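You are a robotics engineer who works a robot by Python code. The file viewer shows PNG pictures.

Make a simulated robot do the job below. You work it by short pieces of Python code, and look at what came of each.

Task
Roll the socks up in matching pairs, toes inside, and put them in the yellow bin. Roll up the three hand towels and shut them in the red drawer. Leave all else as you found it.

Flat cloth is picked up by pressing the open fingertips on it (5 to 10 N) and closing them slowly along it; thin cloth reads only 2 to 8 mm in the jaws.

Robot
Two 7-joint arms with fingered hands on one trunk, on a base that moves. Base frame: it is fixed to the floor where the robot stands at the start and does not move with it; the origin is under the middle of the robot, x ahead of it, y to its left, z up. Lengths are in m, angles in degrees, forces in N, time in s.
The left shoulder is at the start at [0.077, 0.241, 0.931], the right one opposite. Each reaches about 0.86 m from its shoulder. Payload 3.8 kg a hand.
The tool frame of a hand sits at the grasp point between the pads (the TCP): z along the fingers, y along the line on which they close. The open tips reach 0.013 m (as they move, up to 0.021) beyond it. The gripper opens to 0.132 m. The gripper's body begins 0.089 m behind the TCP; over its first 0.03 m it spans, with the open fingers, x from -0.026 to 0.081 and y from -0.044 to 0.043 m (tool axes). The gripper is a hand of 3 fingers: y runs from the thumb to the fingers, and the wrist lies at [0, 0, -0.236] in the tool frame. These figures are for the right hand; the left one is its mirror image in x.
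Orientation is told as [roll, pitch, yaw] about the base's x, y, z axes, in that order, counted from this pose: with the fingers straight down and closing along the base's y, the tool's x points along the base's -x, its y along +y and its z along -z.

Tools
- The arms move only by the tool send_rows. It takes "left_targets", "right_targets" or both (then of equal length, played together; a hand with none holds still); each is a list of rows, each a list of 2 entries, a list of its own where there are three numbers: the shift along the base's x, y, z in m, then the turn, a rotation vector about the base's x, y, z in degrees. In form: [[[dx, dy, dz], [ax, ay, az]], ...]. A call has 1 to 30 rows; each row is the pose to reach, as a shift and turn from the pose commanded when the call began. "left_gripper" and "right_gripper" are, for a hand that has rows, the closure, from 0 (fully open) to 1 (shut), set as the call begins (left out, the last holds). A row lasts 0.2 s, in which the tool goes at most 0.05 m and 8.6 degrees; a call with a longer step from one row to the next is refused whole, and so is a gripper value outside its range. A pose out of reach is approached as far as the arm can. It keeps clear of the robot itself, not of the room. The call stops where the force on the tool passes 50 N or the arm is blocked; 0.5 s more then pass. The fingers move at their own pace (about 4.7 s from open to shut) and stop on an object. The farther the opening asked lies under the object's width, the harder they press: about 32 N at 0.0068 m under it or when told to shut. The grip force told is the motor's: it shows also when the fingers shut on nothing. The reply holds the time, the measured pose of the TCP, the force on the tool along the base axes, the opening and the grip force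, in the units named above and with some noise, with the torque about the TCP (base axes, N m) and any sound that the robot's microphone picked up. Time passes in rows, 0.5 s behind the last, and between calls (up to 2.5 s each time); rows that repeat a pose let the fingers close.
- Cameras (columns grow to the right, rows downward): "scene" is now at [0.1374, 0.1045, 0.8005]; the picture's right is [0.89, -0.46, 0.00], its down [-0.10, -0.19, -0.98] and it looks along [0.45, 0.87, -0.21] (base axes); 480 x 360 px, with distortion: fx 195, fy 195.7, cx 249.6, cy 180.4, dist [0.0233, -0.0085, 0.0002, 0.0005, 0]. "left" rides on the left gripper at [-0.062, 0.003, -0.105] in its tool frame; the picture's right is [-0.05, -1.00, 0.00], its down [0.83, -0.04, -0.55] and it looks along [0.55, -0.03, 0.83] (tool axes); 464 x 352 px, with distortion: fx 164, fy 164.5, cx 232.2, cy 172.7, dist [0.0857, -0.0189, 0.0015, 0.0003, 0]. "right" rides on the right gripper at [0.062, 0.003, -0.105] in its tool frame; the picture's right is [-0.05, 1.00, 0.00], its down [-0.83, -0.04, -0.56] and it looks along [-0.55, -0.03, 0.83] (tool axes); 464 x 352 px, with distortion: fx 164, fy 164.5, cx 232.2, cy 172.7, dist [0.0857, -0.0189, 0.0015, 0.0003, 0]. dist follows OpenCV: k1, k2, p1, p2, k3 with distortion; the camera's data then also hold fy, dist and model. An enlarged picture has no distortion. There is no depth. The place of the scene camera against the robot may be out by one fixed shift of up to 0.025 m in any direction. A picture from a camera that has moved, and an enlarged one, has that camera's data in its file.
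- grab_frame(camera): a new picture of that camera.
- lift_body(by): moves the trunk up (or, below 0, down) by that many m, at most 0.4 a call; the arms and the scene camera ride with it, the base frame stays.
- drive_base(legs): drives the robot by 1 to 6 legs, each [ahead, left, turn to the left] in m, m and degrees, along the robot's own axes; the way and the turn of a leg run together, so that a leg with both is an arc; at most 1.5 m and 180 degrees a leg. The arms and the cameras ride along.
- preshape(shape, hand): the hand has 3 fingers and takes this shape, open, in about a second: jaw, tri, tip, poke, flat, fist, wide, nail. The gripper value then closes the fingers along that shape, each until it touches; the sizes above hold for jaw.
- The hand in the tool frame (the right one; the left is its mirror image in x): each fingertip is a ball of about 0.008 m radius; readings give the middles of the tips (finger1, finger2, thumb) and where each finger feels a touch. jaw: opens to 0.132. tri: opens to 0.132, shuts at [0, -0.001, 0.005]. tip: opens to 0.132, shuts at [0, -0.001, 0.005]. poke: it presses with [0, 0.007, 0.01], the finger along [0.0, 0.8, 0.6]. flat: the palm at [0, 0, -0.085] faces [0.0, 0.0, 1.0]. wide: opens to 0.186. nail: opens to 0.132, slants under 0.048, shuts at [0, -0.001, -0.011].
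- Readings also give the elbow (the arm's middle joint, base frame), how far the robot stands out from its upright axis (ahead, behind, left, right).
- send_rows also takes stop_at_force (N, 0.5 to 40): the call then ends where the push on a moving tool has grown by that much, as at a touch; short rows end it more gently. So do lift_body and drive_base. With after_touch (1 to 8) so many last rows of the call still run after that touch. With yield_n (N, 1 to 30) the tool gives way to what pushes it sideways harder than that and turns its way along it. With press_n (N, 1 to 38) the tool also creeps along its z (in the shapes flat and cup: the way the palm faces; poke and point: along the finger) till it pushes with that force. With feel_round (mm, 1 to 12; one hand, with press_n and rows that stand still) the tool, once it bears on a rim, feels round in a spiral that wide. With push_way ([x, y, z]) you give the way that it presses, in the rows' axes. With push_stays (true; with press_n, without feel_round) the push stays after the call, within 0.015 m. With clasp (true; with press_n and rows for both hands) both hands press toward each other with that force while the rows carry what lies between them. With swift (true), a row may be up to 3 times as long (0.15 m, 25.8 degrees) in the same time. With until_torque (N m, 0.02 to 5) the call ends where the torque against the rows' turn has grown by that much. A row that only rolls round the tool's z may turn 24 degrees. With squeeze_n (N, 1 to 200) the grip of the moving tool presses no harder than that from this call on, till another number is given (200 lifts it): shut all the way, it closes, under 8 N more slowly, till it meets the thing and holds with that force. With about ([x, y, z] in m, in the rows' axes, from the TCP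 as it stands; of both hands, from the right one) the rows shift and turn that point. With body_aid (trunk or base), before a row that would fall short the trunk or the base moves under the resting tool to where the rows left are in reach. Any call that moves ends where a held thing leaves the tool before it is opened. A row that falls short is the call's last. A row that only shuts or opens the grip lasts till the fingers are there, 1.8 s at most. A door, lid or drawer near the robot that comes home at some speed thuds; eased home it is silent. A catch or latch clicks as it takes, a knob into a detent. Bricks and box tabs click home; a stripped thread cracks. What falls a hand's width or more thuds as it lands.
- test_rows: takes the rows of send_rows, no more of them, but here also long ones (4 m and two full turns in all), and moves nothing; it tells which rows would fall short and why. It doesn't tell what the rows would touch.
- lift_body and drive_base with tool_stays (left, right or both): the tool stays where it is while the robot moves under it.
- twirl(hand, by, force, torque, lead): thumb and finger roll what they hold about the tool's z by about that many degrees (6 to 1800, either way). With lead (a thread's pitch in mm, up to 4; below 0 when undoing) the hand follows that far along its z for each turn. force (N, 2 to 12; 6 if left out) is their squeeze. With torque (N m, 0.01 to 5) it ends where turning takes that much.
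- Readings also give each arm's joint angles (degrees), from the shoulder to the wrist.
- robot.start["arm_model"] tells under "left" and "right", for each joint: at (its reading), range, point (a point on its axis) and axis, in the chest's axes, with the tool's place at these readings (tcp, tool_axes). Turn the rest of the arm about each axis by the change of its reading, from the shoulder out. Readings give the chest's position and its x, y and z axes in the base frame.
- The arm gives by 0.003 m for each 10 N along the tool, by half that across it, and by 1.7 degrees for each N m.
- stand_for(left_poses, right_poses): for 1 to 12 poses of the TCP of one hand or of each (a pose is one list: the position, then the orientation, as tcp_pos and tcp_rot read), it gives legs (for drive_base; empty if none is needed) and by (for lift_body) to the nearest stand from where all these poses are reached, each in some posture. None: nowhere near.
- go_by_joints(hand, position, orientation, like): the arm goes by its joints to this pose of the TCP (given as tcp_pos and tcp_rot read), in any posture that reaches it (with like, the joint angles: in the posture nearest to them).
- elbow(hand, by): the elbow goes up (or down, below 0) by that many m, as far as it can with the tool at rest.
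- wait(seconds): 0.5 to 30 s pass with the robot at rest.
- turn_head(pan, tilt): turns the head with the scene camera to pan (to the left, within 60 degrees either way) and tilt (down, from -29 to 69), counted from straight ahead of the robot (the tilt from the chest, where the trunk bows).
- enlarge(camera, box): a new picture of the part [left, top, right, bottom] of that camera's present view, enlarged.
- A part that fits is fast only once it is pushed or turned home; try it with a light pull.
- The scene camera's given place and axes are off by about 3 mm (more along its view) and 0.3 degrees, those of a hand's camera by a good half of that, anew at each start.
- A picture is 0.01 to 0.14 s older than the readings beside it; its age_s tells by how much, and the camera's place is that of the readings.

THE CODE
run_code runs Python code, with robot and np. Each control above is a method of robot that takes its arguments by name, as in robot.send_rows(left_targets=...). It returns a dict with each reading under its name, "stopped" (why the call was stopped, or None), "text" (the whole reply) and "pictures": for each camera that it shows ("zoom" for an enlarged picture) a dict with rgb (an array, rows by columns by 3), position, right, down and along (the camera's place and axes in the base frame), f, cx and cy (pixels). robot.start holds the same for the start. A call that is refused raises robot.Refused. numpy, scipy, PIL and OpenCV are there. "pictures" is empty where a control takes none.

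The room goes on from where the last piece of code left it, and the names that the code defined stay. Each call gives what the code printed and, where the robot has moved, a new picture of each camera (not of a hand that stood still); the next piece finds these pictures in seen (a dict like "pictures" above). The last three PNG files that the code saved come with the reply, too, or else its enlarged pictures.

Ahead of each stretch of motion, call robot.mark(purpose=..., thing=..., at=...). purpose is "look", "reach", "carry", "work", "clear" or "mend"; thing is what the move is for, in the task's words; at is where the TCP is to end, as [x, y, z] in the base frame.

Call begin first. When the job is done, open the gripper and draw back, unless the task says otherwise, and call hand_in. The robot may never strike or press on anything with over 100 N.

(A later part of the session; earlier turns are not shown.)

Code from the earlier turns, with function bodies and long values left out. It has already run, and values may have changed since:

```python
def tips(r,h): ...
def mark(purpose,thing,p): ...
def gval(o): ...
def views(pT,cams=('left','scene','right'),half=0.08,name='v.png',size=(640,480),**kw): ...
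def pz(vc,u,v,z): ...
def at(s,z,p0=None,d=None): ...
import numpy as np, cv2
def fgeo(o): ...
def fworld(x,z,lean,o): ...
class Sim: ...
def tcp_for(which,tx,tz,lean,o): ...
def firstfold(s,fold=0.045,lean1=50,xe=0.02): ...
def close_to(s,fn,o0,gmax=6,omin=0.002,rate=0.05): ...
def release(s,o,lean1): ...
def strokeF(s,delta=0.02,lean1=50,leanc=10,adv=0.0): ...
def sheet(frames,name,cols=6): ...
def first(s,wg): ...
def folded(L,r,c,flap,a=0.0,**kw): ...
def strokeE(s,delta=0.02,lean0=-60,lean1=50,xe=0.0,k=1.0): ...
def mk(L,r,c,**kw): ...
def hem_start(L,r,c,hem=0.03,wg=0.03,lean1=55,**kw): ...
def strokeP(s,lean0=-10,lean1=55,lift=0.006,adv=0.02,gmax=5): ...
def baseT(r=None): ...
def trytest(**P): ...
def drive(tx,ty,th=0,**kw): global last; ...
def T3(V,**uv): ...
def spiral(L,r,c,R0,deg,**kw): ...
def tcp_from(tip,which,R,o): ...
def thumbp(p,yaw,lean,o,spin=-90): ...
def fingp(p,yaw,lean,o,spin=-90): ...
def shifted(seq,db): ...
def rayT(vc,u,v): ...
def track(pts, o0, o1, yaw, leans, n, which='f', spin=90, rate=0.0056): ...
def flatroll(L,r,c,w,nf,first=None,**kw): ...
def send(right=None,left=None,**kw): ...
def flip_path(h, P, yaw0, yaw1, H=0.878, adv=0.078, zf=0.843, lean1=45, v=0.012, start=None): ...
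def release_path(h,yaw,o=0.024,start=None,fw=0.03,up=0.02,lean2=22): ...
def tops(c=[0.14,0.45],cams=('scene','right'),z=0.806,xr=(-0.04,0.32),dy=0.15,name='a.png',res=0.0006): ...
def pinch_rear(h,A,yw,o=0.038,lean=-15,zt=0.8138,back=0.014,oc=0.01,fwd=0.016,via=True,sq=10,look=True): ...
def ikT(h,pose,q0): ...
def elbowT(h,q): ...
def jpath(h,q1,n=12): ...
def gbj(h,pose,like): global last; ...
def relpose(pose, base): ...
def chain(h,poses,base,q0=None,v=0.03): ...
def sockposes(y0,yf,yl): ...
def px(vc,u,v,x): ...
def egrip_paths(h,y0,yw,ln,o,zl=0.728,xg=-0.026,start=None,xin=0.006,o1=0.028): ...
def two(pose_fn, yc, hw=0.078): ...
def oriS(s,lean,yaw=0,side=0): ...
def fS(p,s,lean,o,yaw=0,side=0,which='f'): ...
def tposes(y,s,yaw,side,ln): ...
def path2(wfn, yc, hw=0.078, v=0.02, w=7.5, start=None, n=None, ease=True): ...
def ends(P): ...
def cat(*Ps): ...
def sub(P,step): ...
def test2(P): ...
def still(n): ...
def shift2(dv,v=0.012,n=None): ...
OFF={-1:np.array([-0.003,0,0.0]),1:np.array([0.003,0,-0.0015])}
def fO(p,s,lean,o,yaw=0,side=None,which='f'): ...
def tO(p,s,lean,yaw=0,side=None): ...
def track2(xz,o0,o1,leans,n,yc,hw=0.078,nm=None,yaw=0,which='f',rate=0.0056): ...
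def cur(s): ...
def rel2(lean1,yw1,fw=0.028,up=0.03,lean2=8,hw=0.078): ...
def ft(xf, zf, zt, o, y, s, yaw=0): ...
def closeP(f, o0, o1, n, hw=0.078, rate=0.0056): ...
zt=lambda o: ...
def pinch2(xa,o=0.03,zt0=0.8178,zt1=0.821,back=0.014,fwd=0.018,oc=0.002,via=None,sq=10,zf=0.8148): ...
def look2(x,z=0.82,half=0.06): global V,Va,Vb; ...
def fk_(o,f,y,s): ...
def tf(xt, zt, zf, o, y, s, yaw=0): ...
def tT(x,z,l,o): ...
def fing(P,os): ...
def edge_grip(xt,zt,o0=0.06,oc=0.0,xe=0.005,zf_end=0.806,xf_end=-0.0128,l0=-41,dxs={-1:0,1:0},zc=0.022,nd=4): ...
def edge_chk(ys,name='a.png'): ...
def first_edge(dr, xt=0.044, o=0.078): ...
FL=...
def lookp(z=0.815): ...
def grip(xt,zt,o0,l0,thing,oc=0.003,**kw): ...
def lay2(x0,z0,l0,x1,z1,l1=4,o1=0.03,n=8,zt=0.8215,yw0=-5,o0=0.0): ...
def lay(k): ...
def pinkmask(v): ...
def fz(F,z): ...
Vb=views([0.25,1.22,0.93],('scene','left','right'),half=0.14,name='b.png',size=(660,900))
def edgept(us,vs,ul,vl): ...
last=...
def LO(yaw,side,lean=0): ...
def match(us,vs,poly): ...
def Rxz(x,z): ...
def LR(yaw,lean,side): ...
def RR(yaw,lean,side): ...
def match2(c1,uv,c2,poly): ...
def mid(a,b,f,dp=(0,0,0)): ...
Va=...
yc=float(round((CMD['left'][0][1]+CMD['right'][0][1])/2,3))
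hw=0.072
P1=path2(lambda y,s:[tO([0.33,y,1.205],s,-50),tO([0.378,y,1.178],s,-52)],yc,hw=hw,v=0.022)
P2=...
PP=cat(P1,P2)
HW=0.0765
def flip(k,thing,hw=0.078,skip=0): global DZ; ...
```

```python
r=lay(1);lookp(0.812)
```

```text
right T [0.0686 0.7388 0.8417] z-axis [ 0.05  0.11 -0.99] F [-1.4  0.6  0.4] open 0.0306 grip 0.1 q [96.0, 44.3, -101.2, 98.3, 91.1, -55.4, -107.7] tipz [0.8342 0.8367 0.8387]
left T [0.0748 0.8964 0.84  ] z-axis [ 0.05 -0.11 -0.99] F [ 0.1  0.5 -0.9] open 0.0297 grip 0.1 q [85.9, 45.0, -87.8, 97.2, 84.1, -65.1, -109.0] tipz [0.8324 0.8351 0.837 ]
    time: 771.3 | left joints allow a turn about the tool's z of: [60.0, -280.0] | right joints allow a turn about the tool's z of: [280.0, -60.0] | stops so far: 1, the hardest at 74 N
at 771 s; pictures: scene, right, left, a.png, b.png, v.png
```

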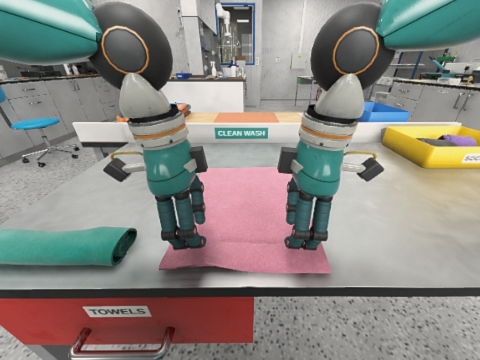

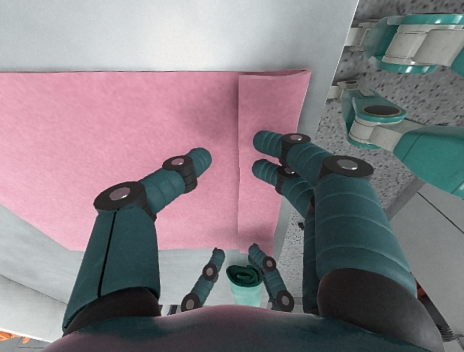

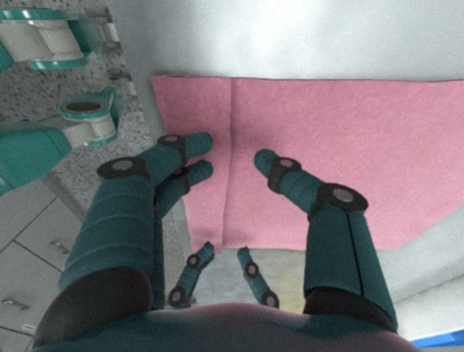

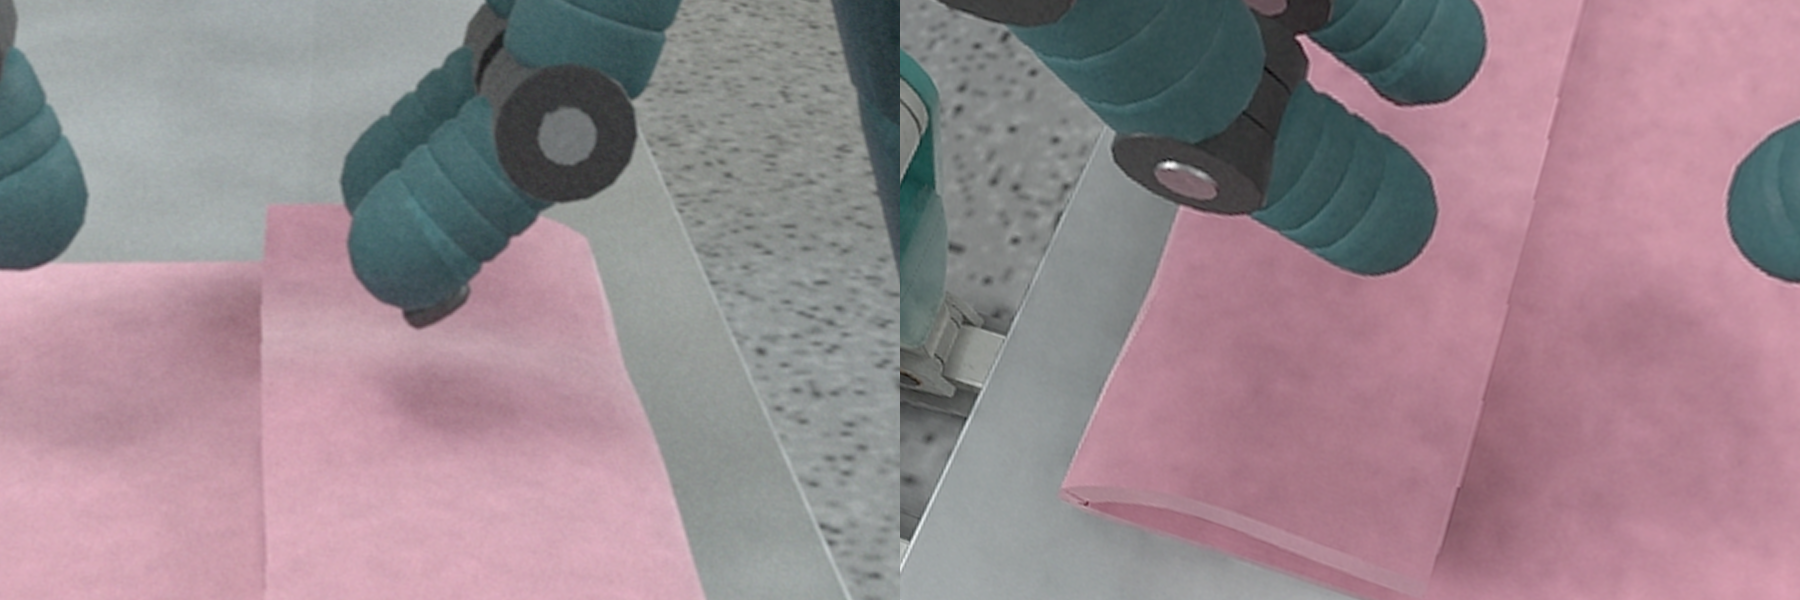

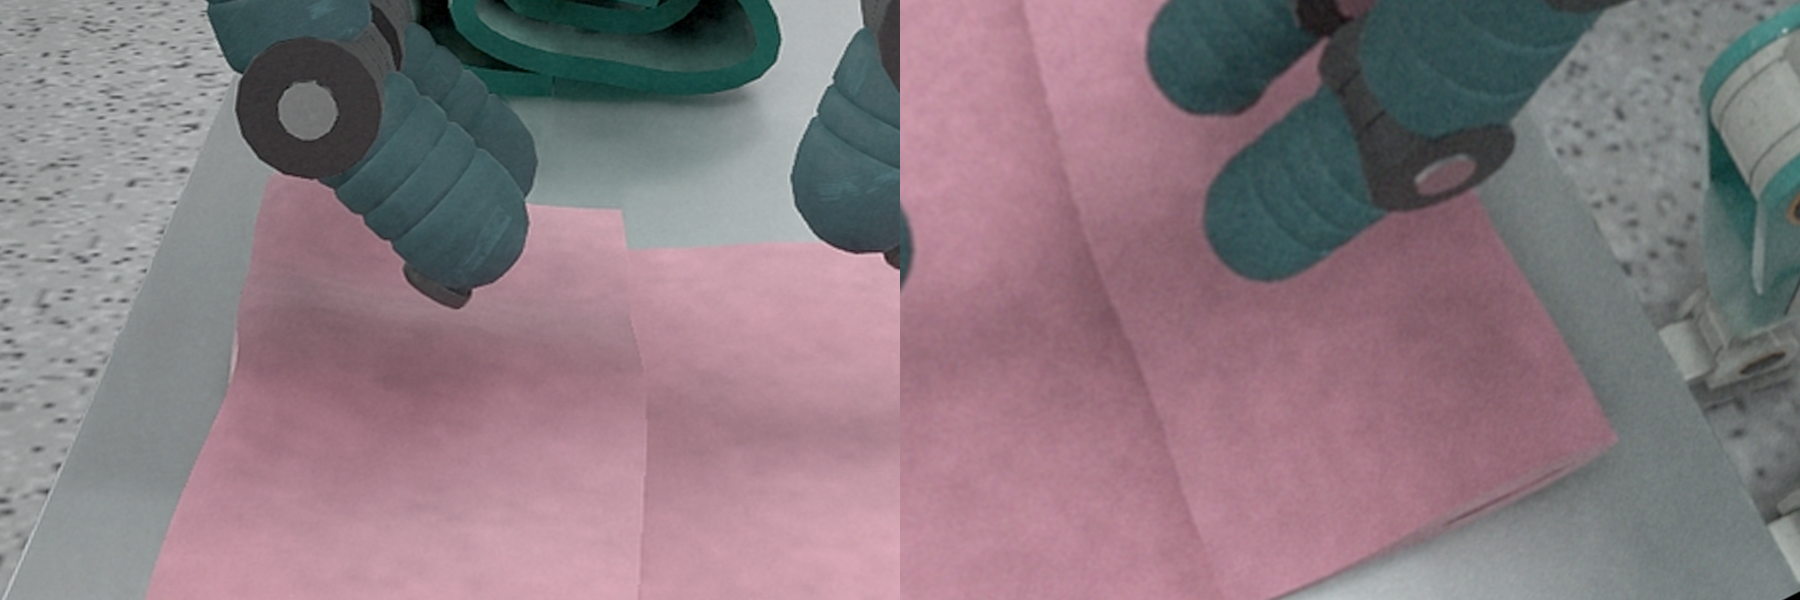

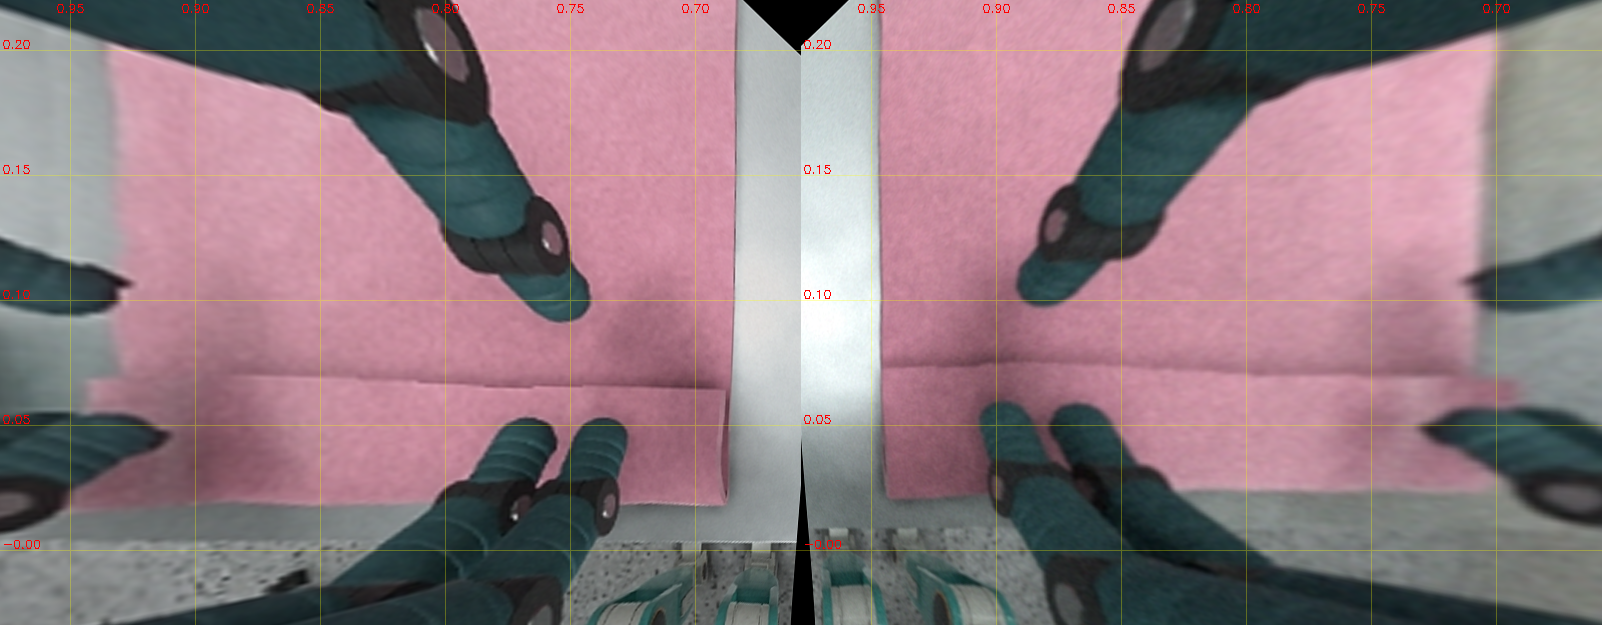

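```python
xt=0.1055
A=path2(lambda y,s:[tf(xt,0.8128,0.8178,0.03,y,s)],yc,v=0.012,n=3)
B=closeP(lambda oo,f,y,s:tf(xt,0.8128,0.8178,oo,y,s),0.03,0.056,5)
U=path2(lambda y,s:[tf(xt,0.828,0.833,0.056,y,s)],yc,n=2,start=ends(B))
fing(B['right'],[min(0.056,0.03+0.0056*i) for i in range(1,6)])
t=test2(cat(A,B,U));print(t)
if t=='OK':
    mark('work','pink hand towel',B['right'][-1][0])
    send(**A)
    r=send(**cat(B,U),rg=gval(0.056),lg=gval(0.056))
    lookp(0.812)
```

```text
[0.05  0.74  0.818] [0.102 0.74  0.813]
[0.044 0.74  0.818] [0.102 0.74  0.813]
[0.038 0.74  0.818] [0.102 0.74  0.813]
[0.033 0.74  0.818] [0.102 0.74  0.813]
[0.029 0.74  0.818] [0.102 0.74  0.813]
OK
right T [0.0785 0.7389 0.821 ] z-axis [-0.13  0.11 -0.99] F [-1.6  0.8  3.7] open 0.0308 grip 0.0 q [91.9, 38.8, -98.8, 82.6, 105.0, -62.0, -123.3] tipz [0.8177 0.8199 0.8137]
left T [0.0854 0.8963 0.8191] z-axis [-0.13 -0.11 -0.99] F [0.  0.4 1.2] open 0.0294 grip 0.1 q [83.5, 38.9, -85.9, 81.1, 95.7, -70.5, -122.7] tipz [0.8157 0.8183 0.813 ]
    time: 772.3 | left joints allow a turn about the tool's z of: [50.0, -300.0] | right joints allow a turn about the tool's z of: [320.0, -50.0] | stops so far: 1, the hardest at 74 N
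right T [0.0648 0.7389 0.8346] z-axis [-0.08  0.11 -0.99] F [-1.4  0.6  0.5] open 0.0541 grip 0.1 q [93.9, 42.2, -99.3, 91.2, 100.7, -59.7, -116.8] tipz [0.831  0.8338 0.8278]
left T [0.0714 0.8961 0.8334] z-axis [-0.08 -0.1  -0.99] F [-0.1  0.3 -1. ] open 0.0536 grip 0.0 q [85.5, 42.3, -87.1, 89.4, 93.4, -68.7, -116.8] tipz [0.8288 0.8314 0.826 ]
    time: 774.1 | left joints allow a turn about the tool's z of: [50.0, -290.0] | right joints allow a turn about the tool's z of: [320.0, -50.0] | stops so far: 1, the hardest at 74 N
at 774 s; pictures: scene, right, left, a.png, b.png, v.png
```

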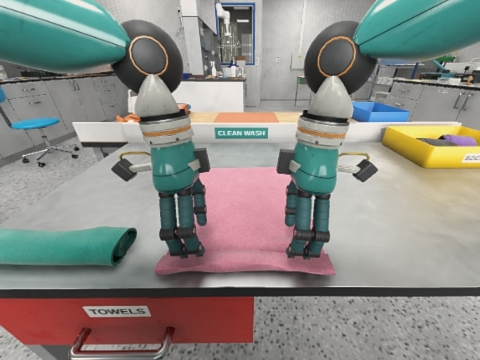

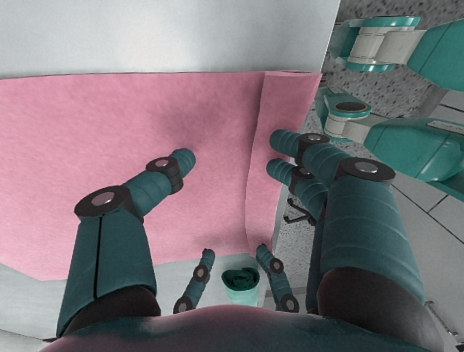

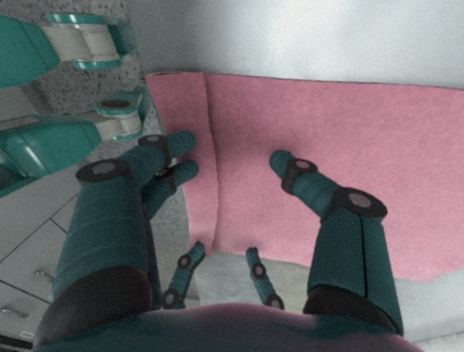

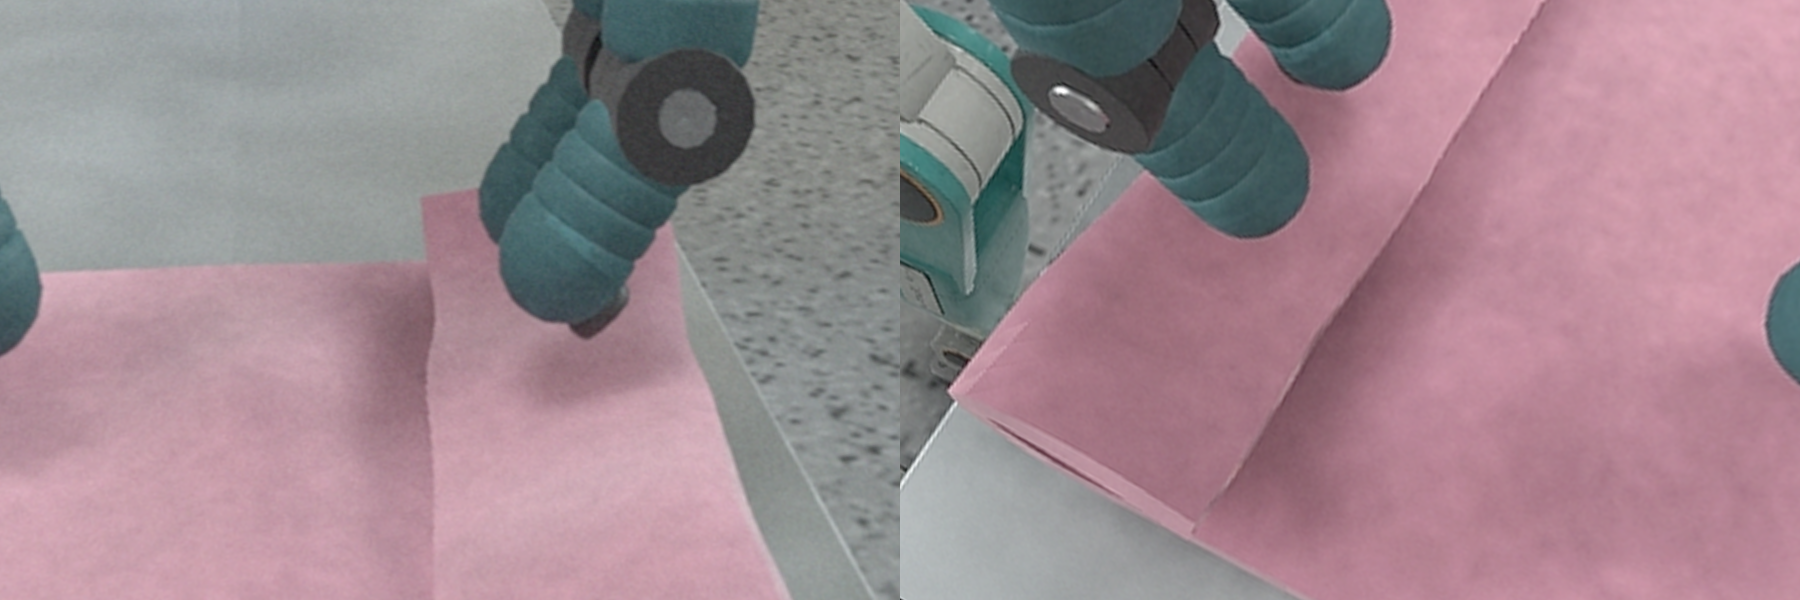

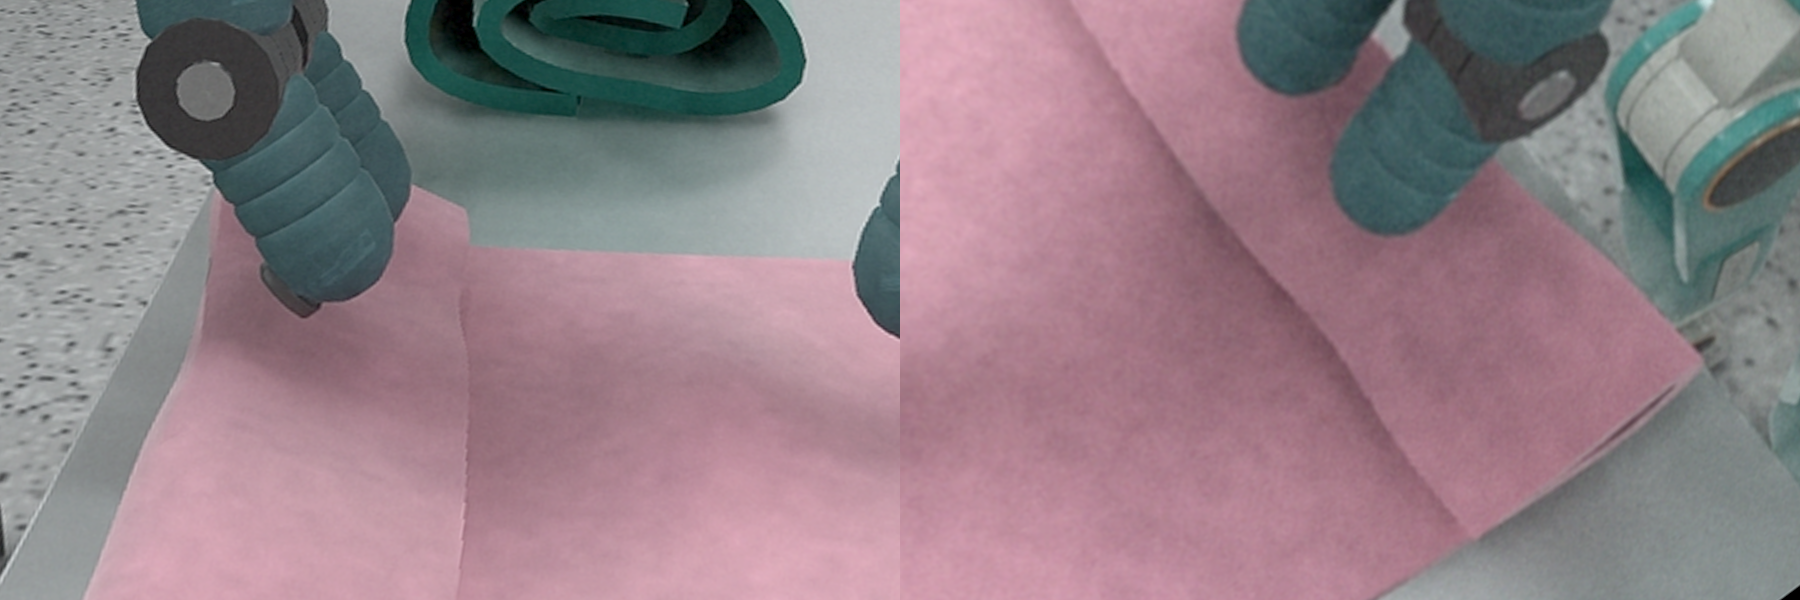

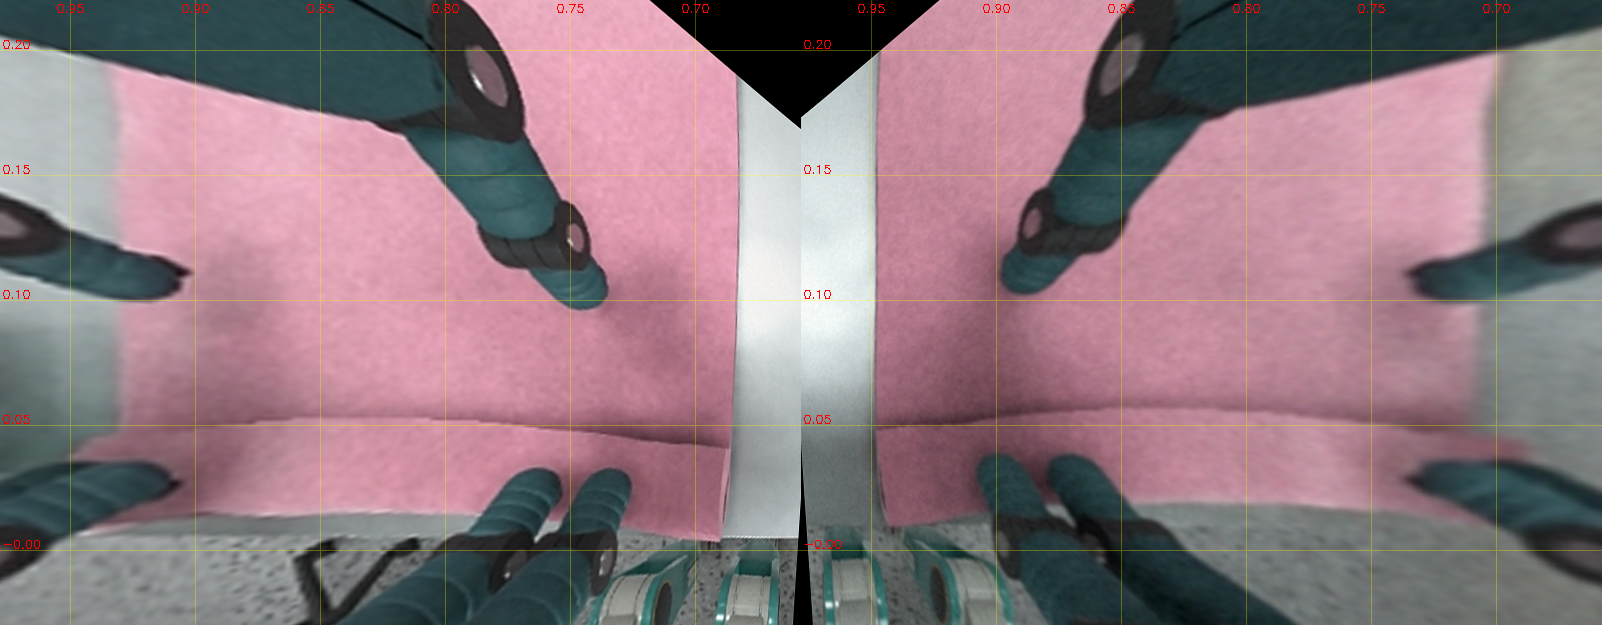

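```python
def sethw(v):
    for fn in (path2,closeP,track2,flip):
        names=fn.__code__.co_varnames[:fn.__code__.co_argcount];d=list(fn.__defaults__);d[names.index('hw')-(len(names)-len(d))]=v;fn.__defaults__=tuple(d)
sethw(0.073);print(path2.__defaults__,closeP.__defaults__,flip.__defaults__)
r=grip(0.0355,0.8162,0.06,-40,'pink hand towel',oc=0.002,xf_end=-0.0135,zf_end=0.8062,xe=0.004)
```

```text
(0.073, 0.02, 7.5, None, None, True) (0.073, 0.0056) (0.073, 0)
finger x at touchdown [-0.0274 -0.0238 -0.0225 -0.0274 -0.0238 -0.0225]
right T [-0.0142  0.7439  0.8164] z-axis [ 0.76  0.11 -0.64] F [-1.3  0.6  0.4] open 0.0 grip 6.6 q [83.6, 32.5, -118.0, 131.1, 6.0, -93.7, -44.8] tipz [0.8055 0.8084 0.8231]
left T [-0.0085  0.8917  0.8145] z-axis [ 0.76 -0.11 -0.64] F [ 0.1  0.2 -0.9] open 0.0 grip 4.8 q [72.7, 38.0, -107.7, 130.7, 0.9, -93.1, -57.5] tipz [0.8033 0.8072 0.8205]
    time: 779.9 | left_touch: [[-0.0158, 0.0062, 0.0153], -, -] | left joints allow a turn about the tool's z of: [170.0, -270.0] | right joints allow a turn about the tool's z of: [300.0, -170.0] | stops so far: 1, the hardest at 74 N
at 780 s; pictures: scene, right, left, v.png, a.png, b.png
```

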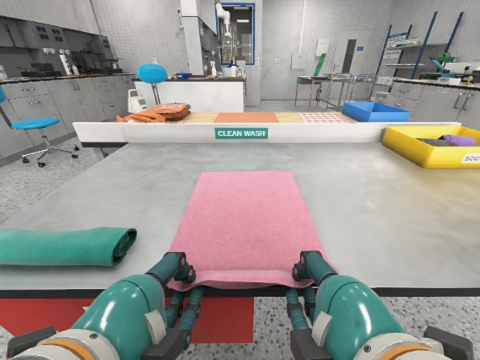

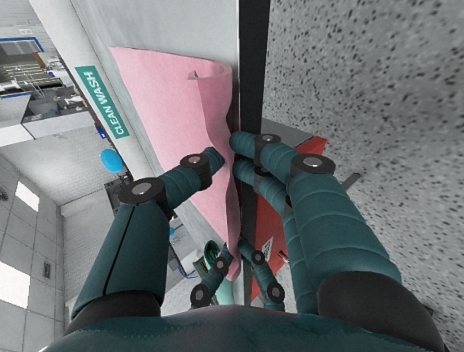

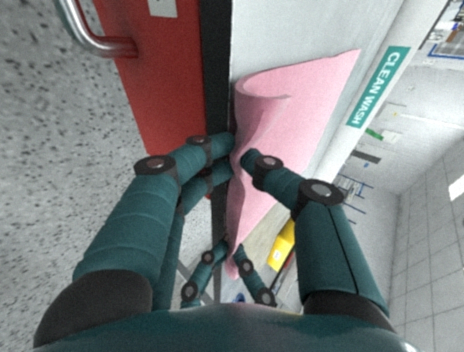

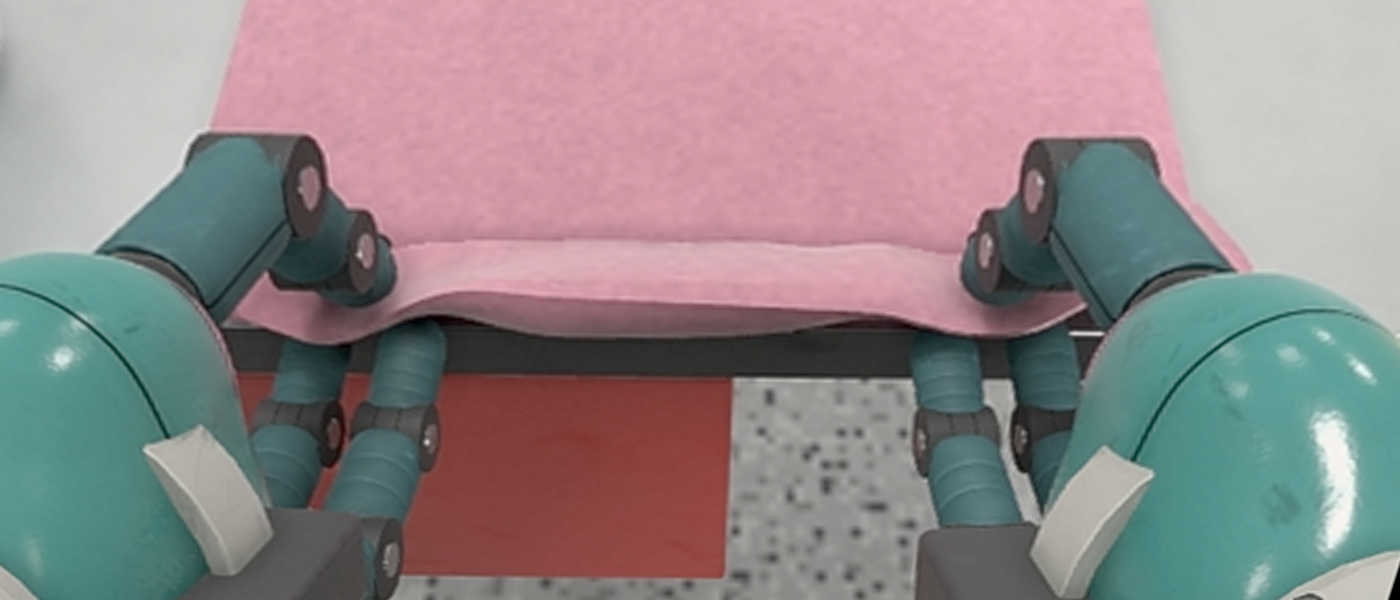

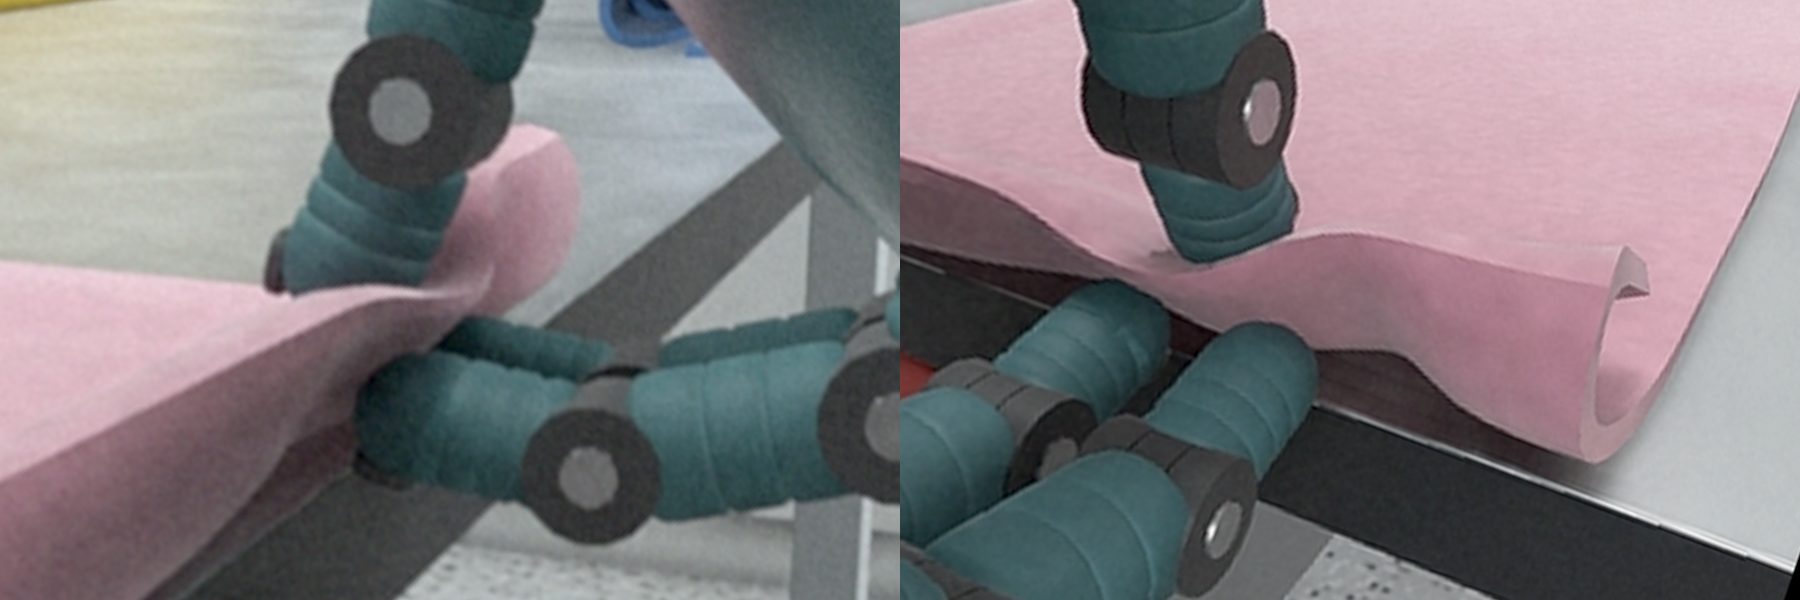

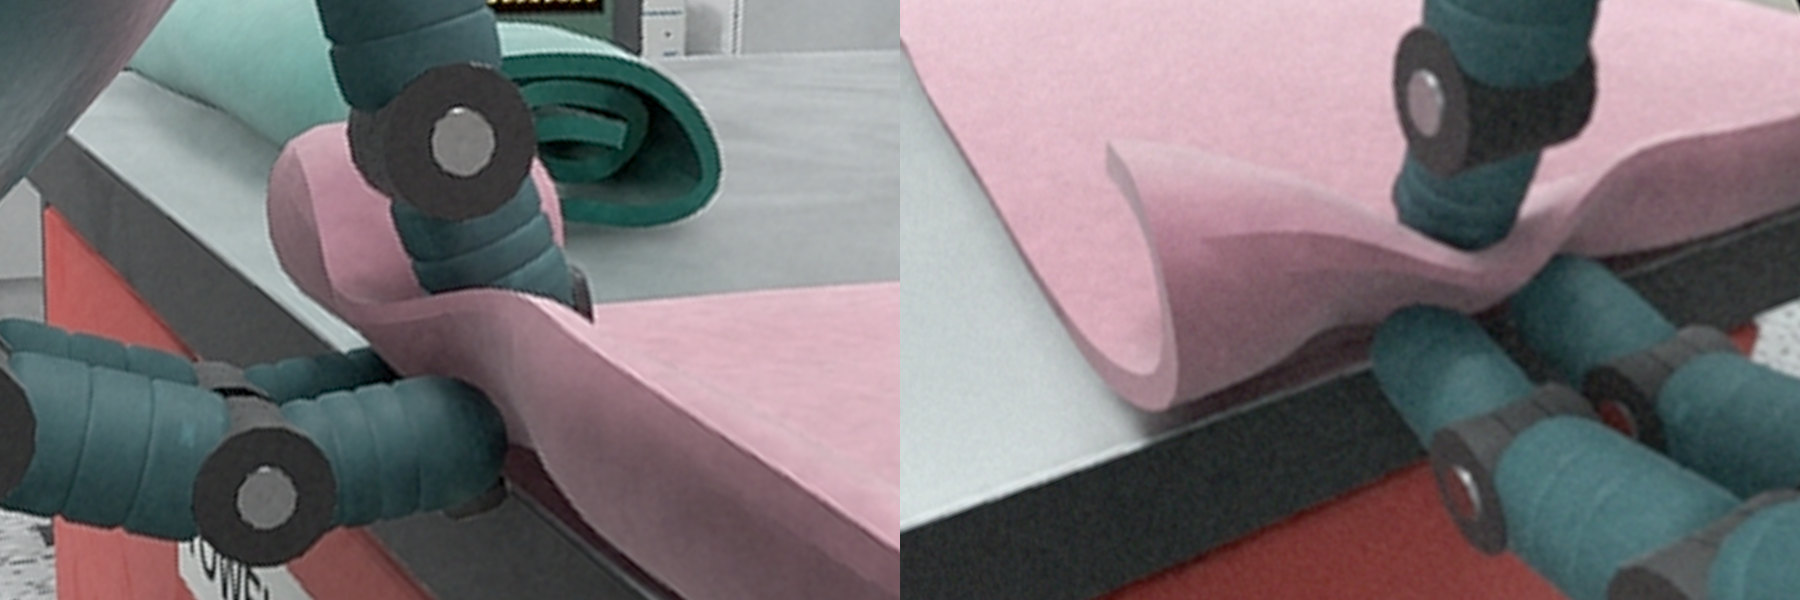

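```python
r=flip(2,'pink hand towel');look2(0.045,0.822,0.06)
```

```text
raise {-1: np.float64(0.004664813872008011), 1: np.float64(0.0019821352900918354)}
right T [0.0409 0.7452 0.8407] z-axis [-0.65  0.17 -0.74] F [-1.8  1.2  0.8] open 0.0 grip 7.4 q [86.0, 24.1, -95.2, 45.3, 132.2, -95.2, -140.9] tipz [0.8397 0.8427 0.8295]
left T [0.0483 0.8914 0.8357] z-axis [-0.65 -0.16 -0.74] F [-0.1  0.6 -0.4] open 0.0 grip 6.4 q [82.1, 22.4, -85.3, 40.9, 122.5, -99.7, -140.7] tipz [0.8347 0.8359 0.8258]
    time: 783.2 | left joints allow a turn about the tool's z of: [30.0, -320.0] | right joints allow a turn about the tool's z of: [320.0, -30.0] | stops so far: 1, the hardest at 74 N
at 785 s; pictures: scene, right, left, v.png, a.png, b.png
```

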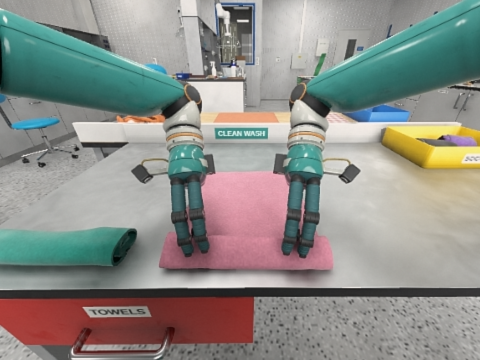

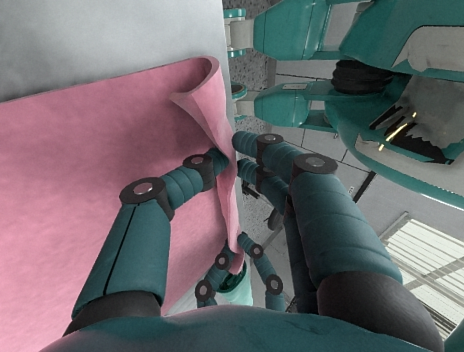

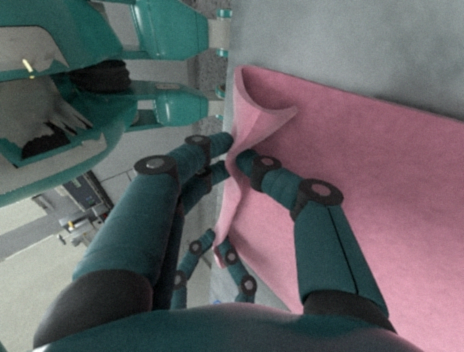

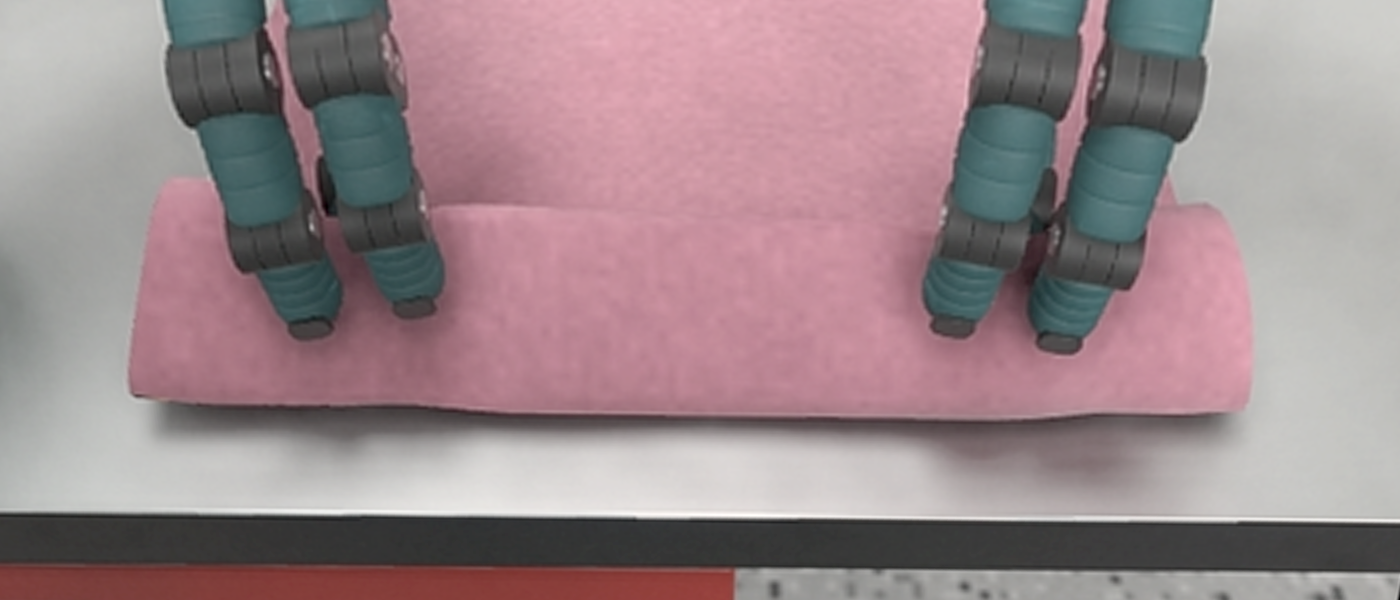

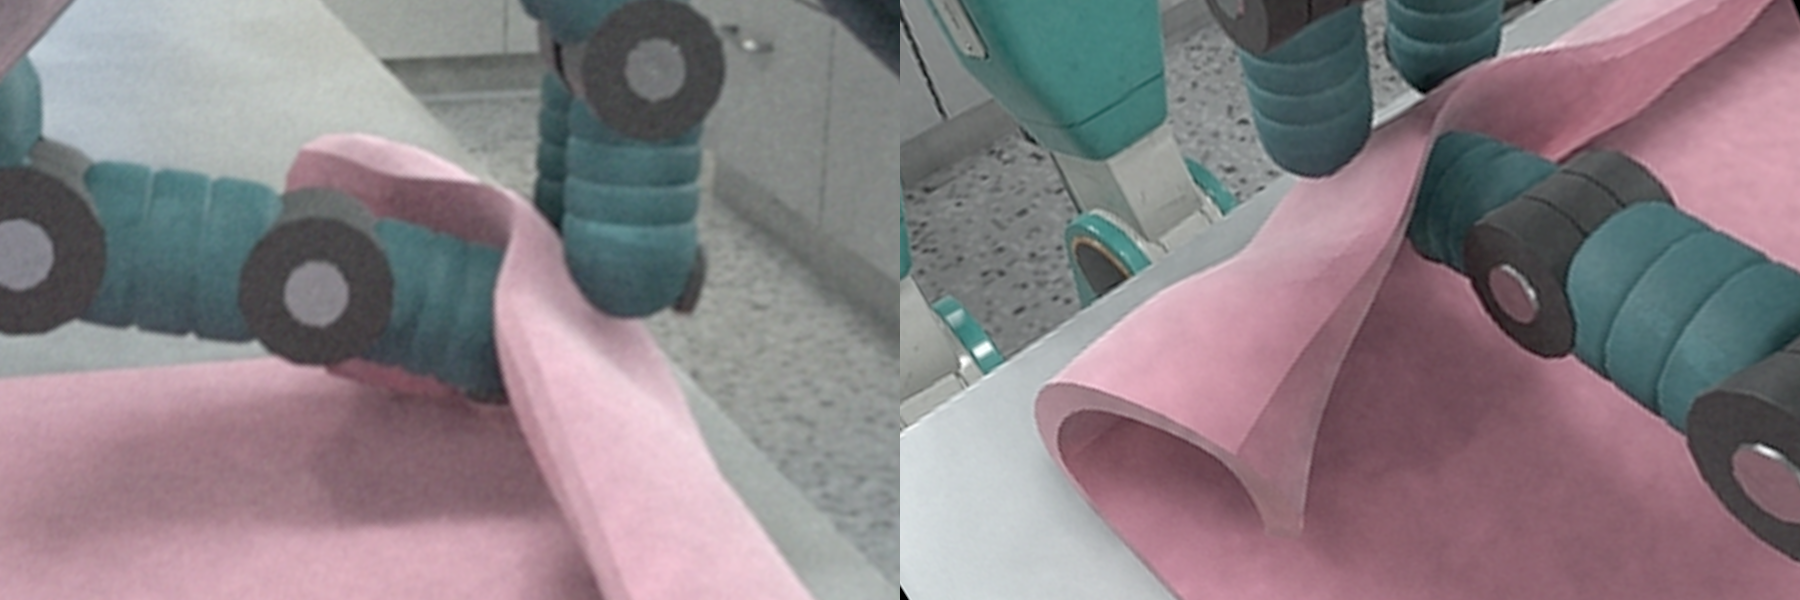

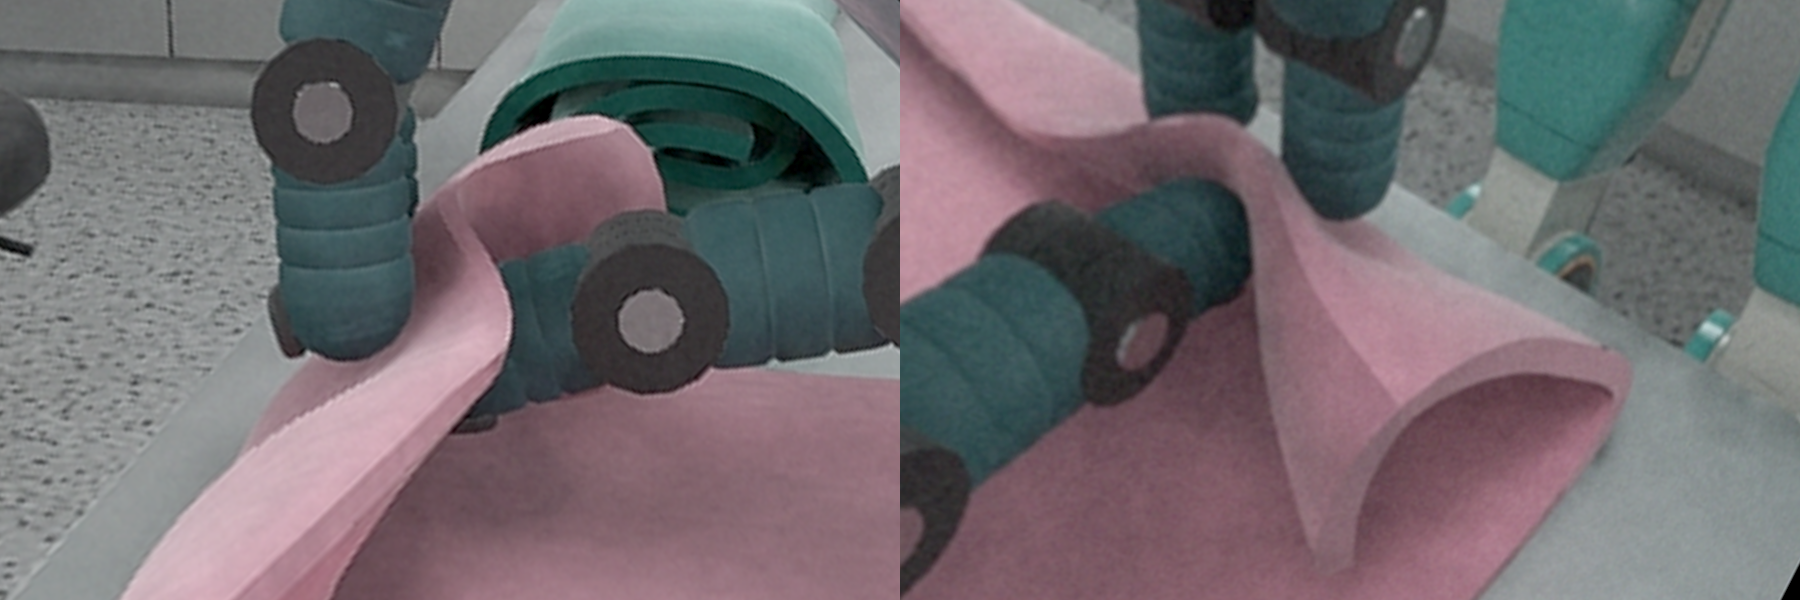

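```python
def py(vc,u,v,y):
    a=np.r_[pz(vc,u,v,0.8)[:2],0.8];b=np.r_[pz(vc,u,v,0.7)[:2],0.7]
    return (a+(b-a)*(y-a[1])/(b[1]-a[1])).round(4)
print('right end')
for uv in [(1200,598),(1100,525),(1048,440),(1050,395),(1130,395),(1225,455),(1285,530)]: print(uv,py(Va['right'],uv[0]-900,uv[1],0.689)-OFF[-1])
print('left end')
for uv in [(1485,590),(1600,440),(1622,370),(1540,355),(1410,415),(1345,500),(1335,570)]: print(uv,py(Vb['left'],uv[0]-900,uv[1],0.946)-OFF[1])
print(tips(last,'right')-OFF[-1],tips(last,'left')-OFF[1])
```

```text
right end
(1200, 598) [0.0511 0.689  0.7855]
(1100, 525) [0.0198 0.689  0.7651]
(1048, 440) [0.0131 0.689  0.7862]
(1050, 395) [0.0246 0.689  0.8111]
(1130, 395) [0.0503 0.689  0.8375]
(1225, 455) [0.0659 0.689  0.8438]
(1285, 530) [0.0733 0.689  0.8395]
left end
(1485, 590) [0.0521 0.946  0.7995]
(1600, 440) [0.0272 0.946  0.8071]
(1622, 370) [0.0287 0.946  0.8242]
(1540, 355) [0.0528 0.946  0.8488]
(1410, 415) [0.0719 0.946  0.8592]
(1345, 500) [0.0786 0.946  0.8557]
(1335, 570) [0.0797 0.946  0.8467]
[[0.0328595  0.73589133 0.83972153]
 [0.03579945 0.75904893 0.8427402 ]
 [0.05078889 0.74514652 0.82954172]] [[0.03258297 0.90174094 0.83619901]
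 [0.03672747 0.87781143 0.83739136]
 [0.05015218 0.89117832 0.82733087]]
at 785 s; pictures: none, as the robot has not moved
```

```python
for uv in [(600,117),(640,140),(662,205)]: print(py(Vb['right'],*uv,0.94)-OFF[-1])
r=lay(2);lookp(0.815)
```

```text
[0.0648 0.94   0.841 ]
[0.0705 0.94   0.838 ]
[0.074  0.94   0.8286]
right T [0.0711 0.744  0.8526] z-axis [ 0.05  0.1  -0.99] F [-1.5  0.9  0.7] open 0.034 grip 0.0 q [101.8, 42.9, -107.0, 97.9, 96.2, -51.5, -108.2] tipz [0.8449 0.8472 0.8497]
left T [0.0771 0.8912 0.8509] z-axis [ 0.05 -0.1  -0.99] F [-0.1  0.6 -0.8] open 0.0347 grip 0.1 q [91.2, 44.5, -92.8, 96.9, 88.1, -62.3, -108.7] tipz [0.8432 0.846  0.8481]
    time: 790.5 | left joints allow a turn about the tool's z of: [60.0, -280.0] | right joints allow a turn about the tool's z of: [310.0, -60.0] | stops so far: 1, the hardest at 74 N
at 791 s; pictures: scene, right, left, a.png, b.png, v.png
```

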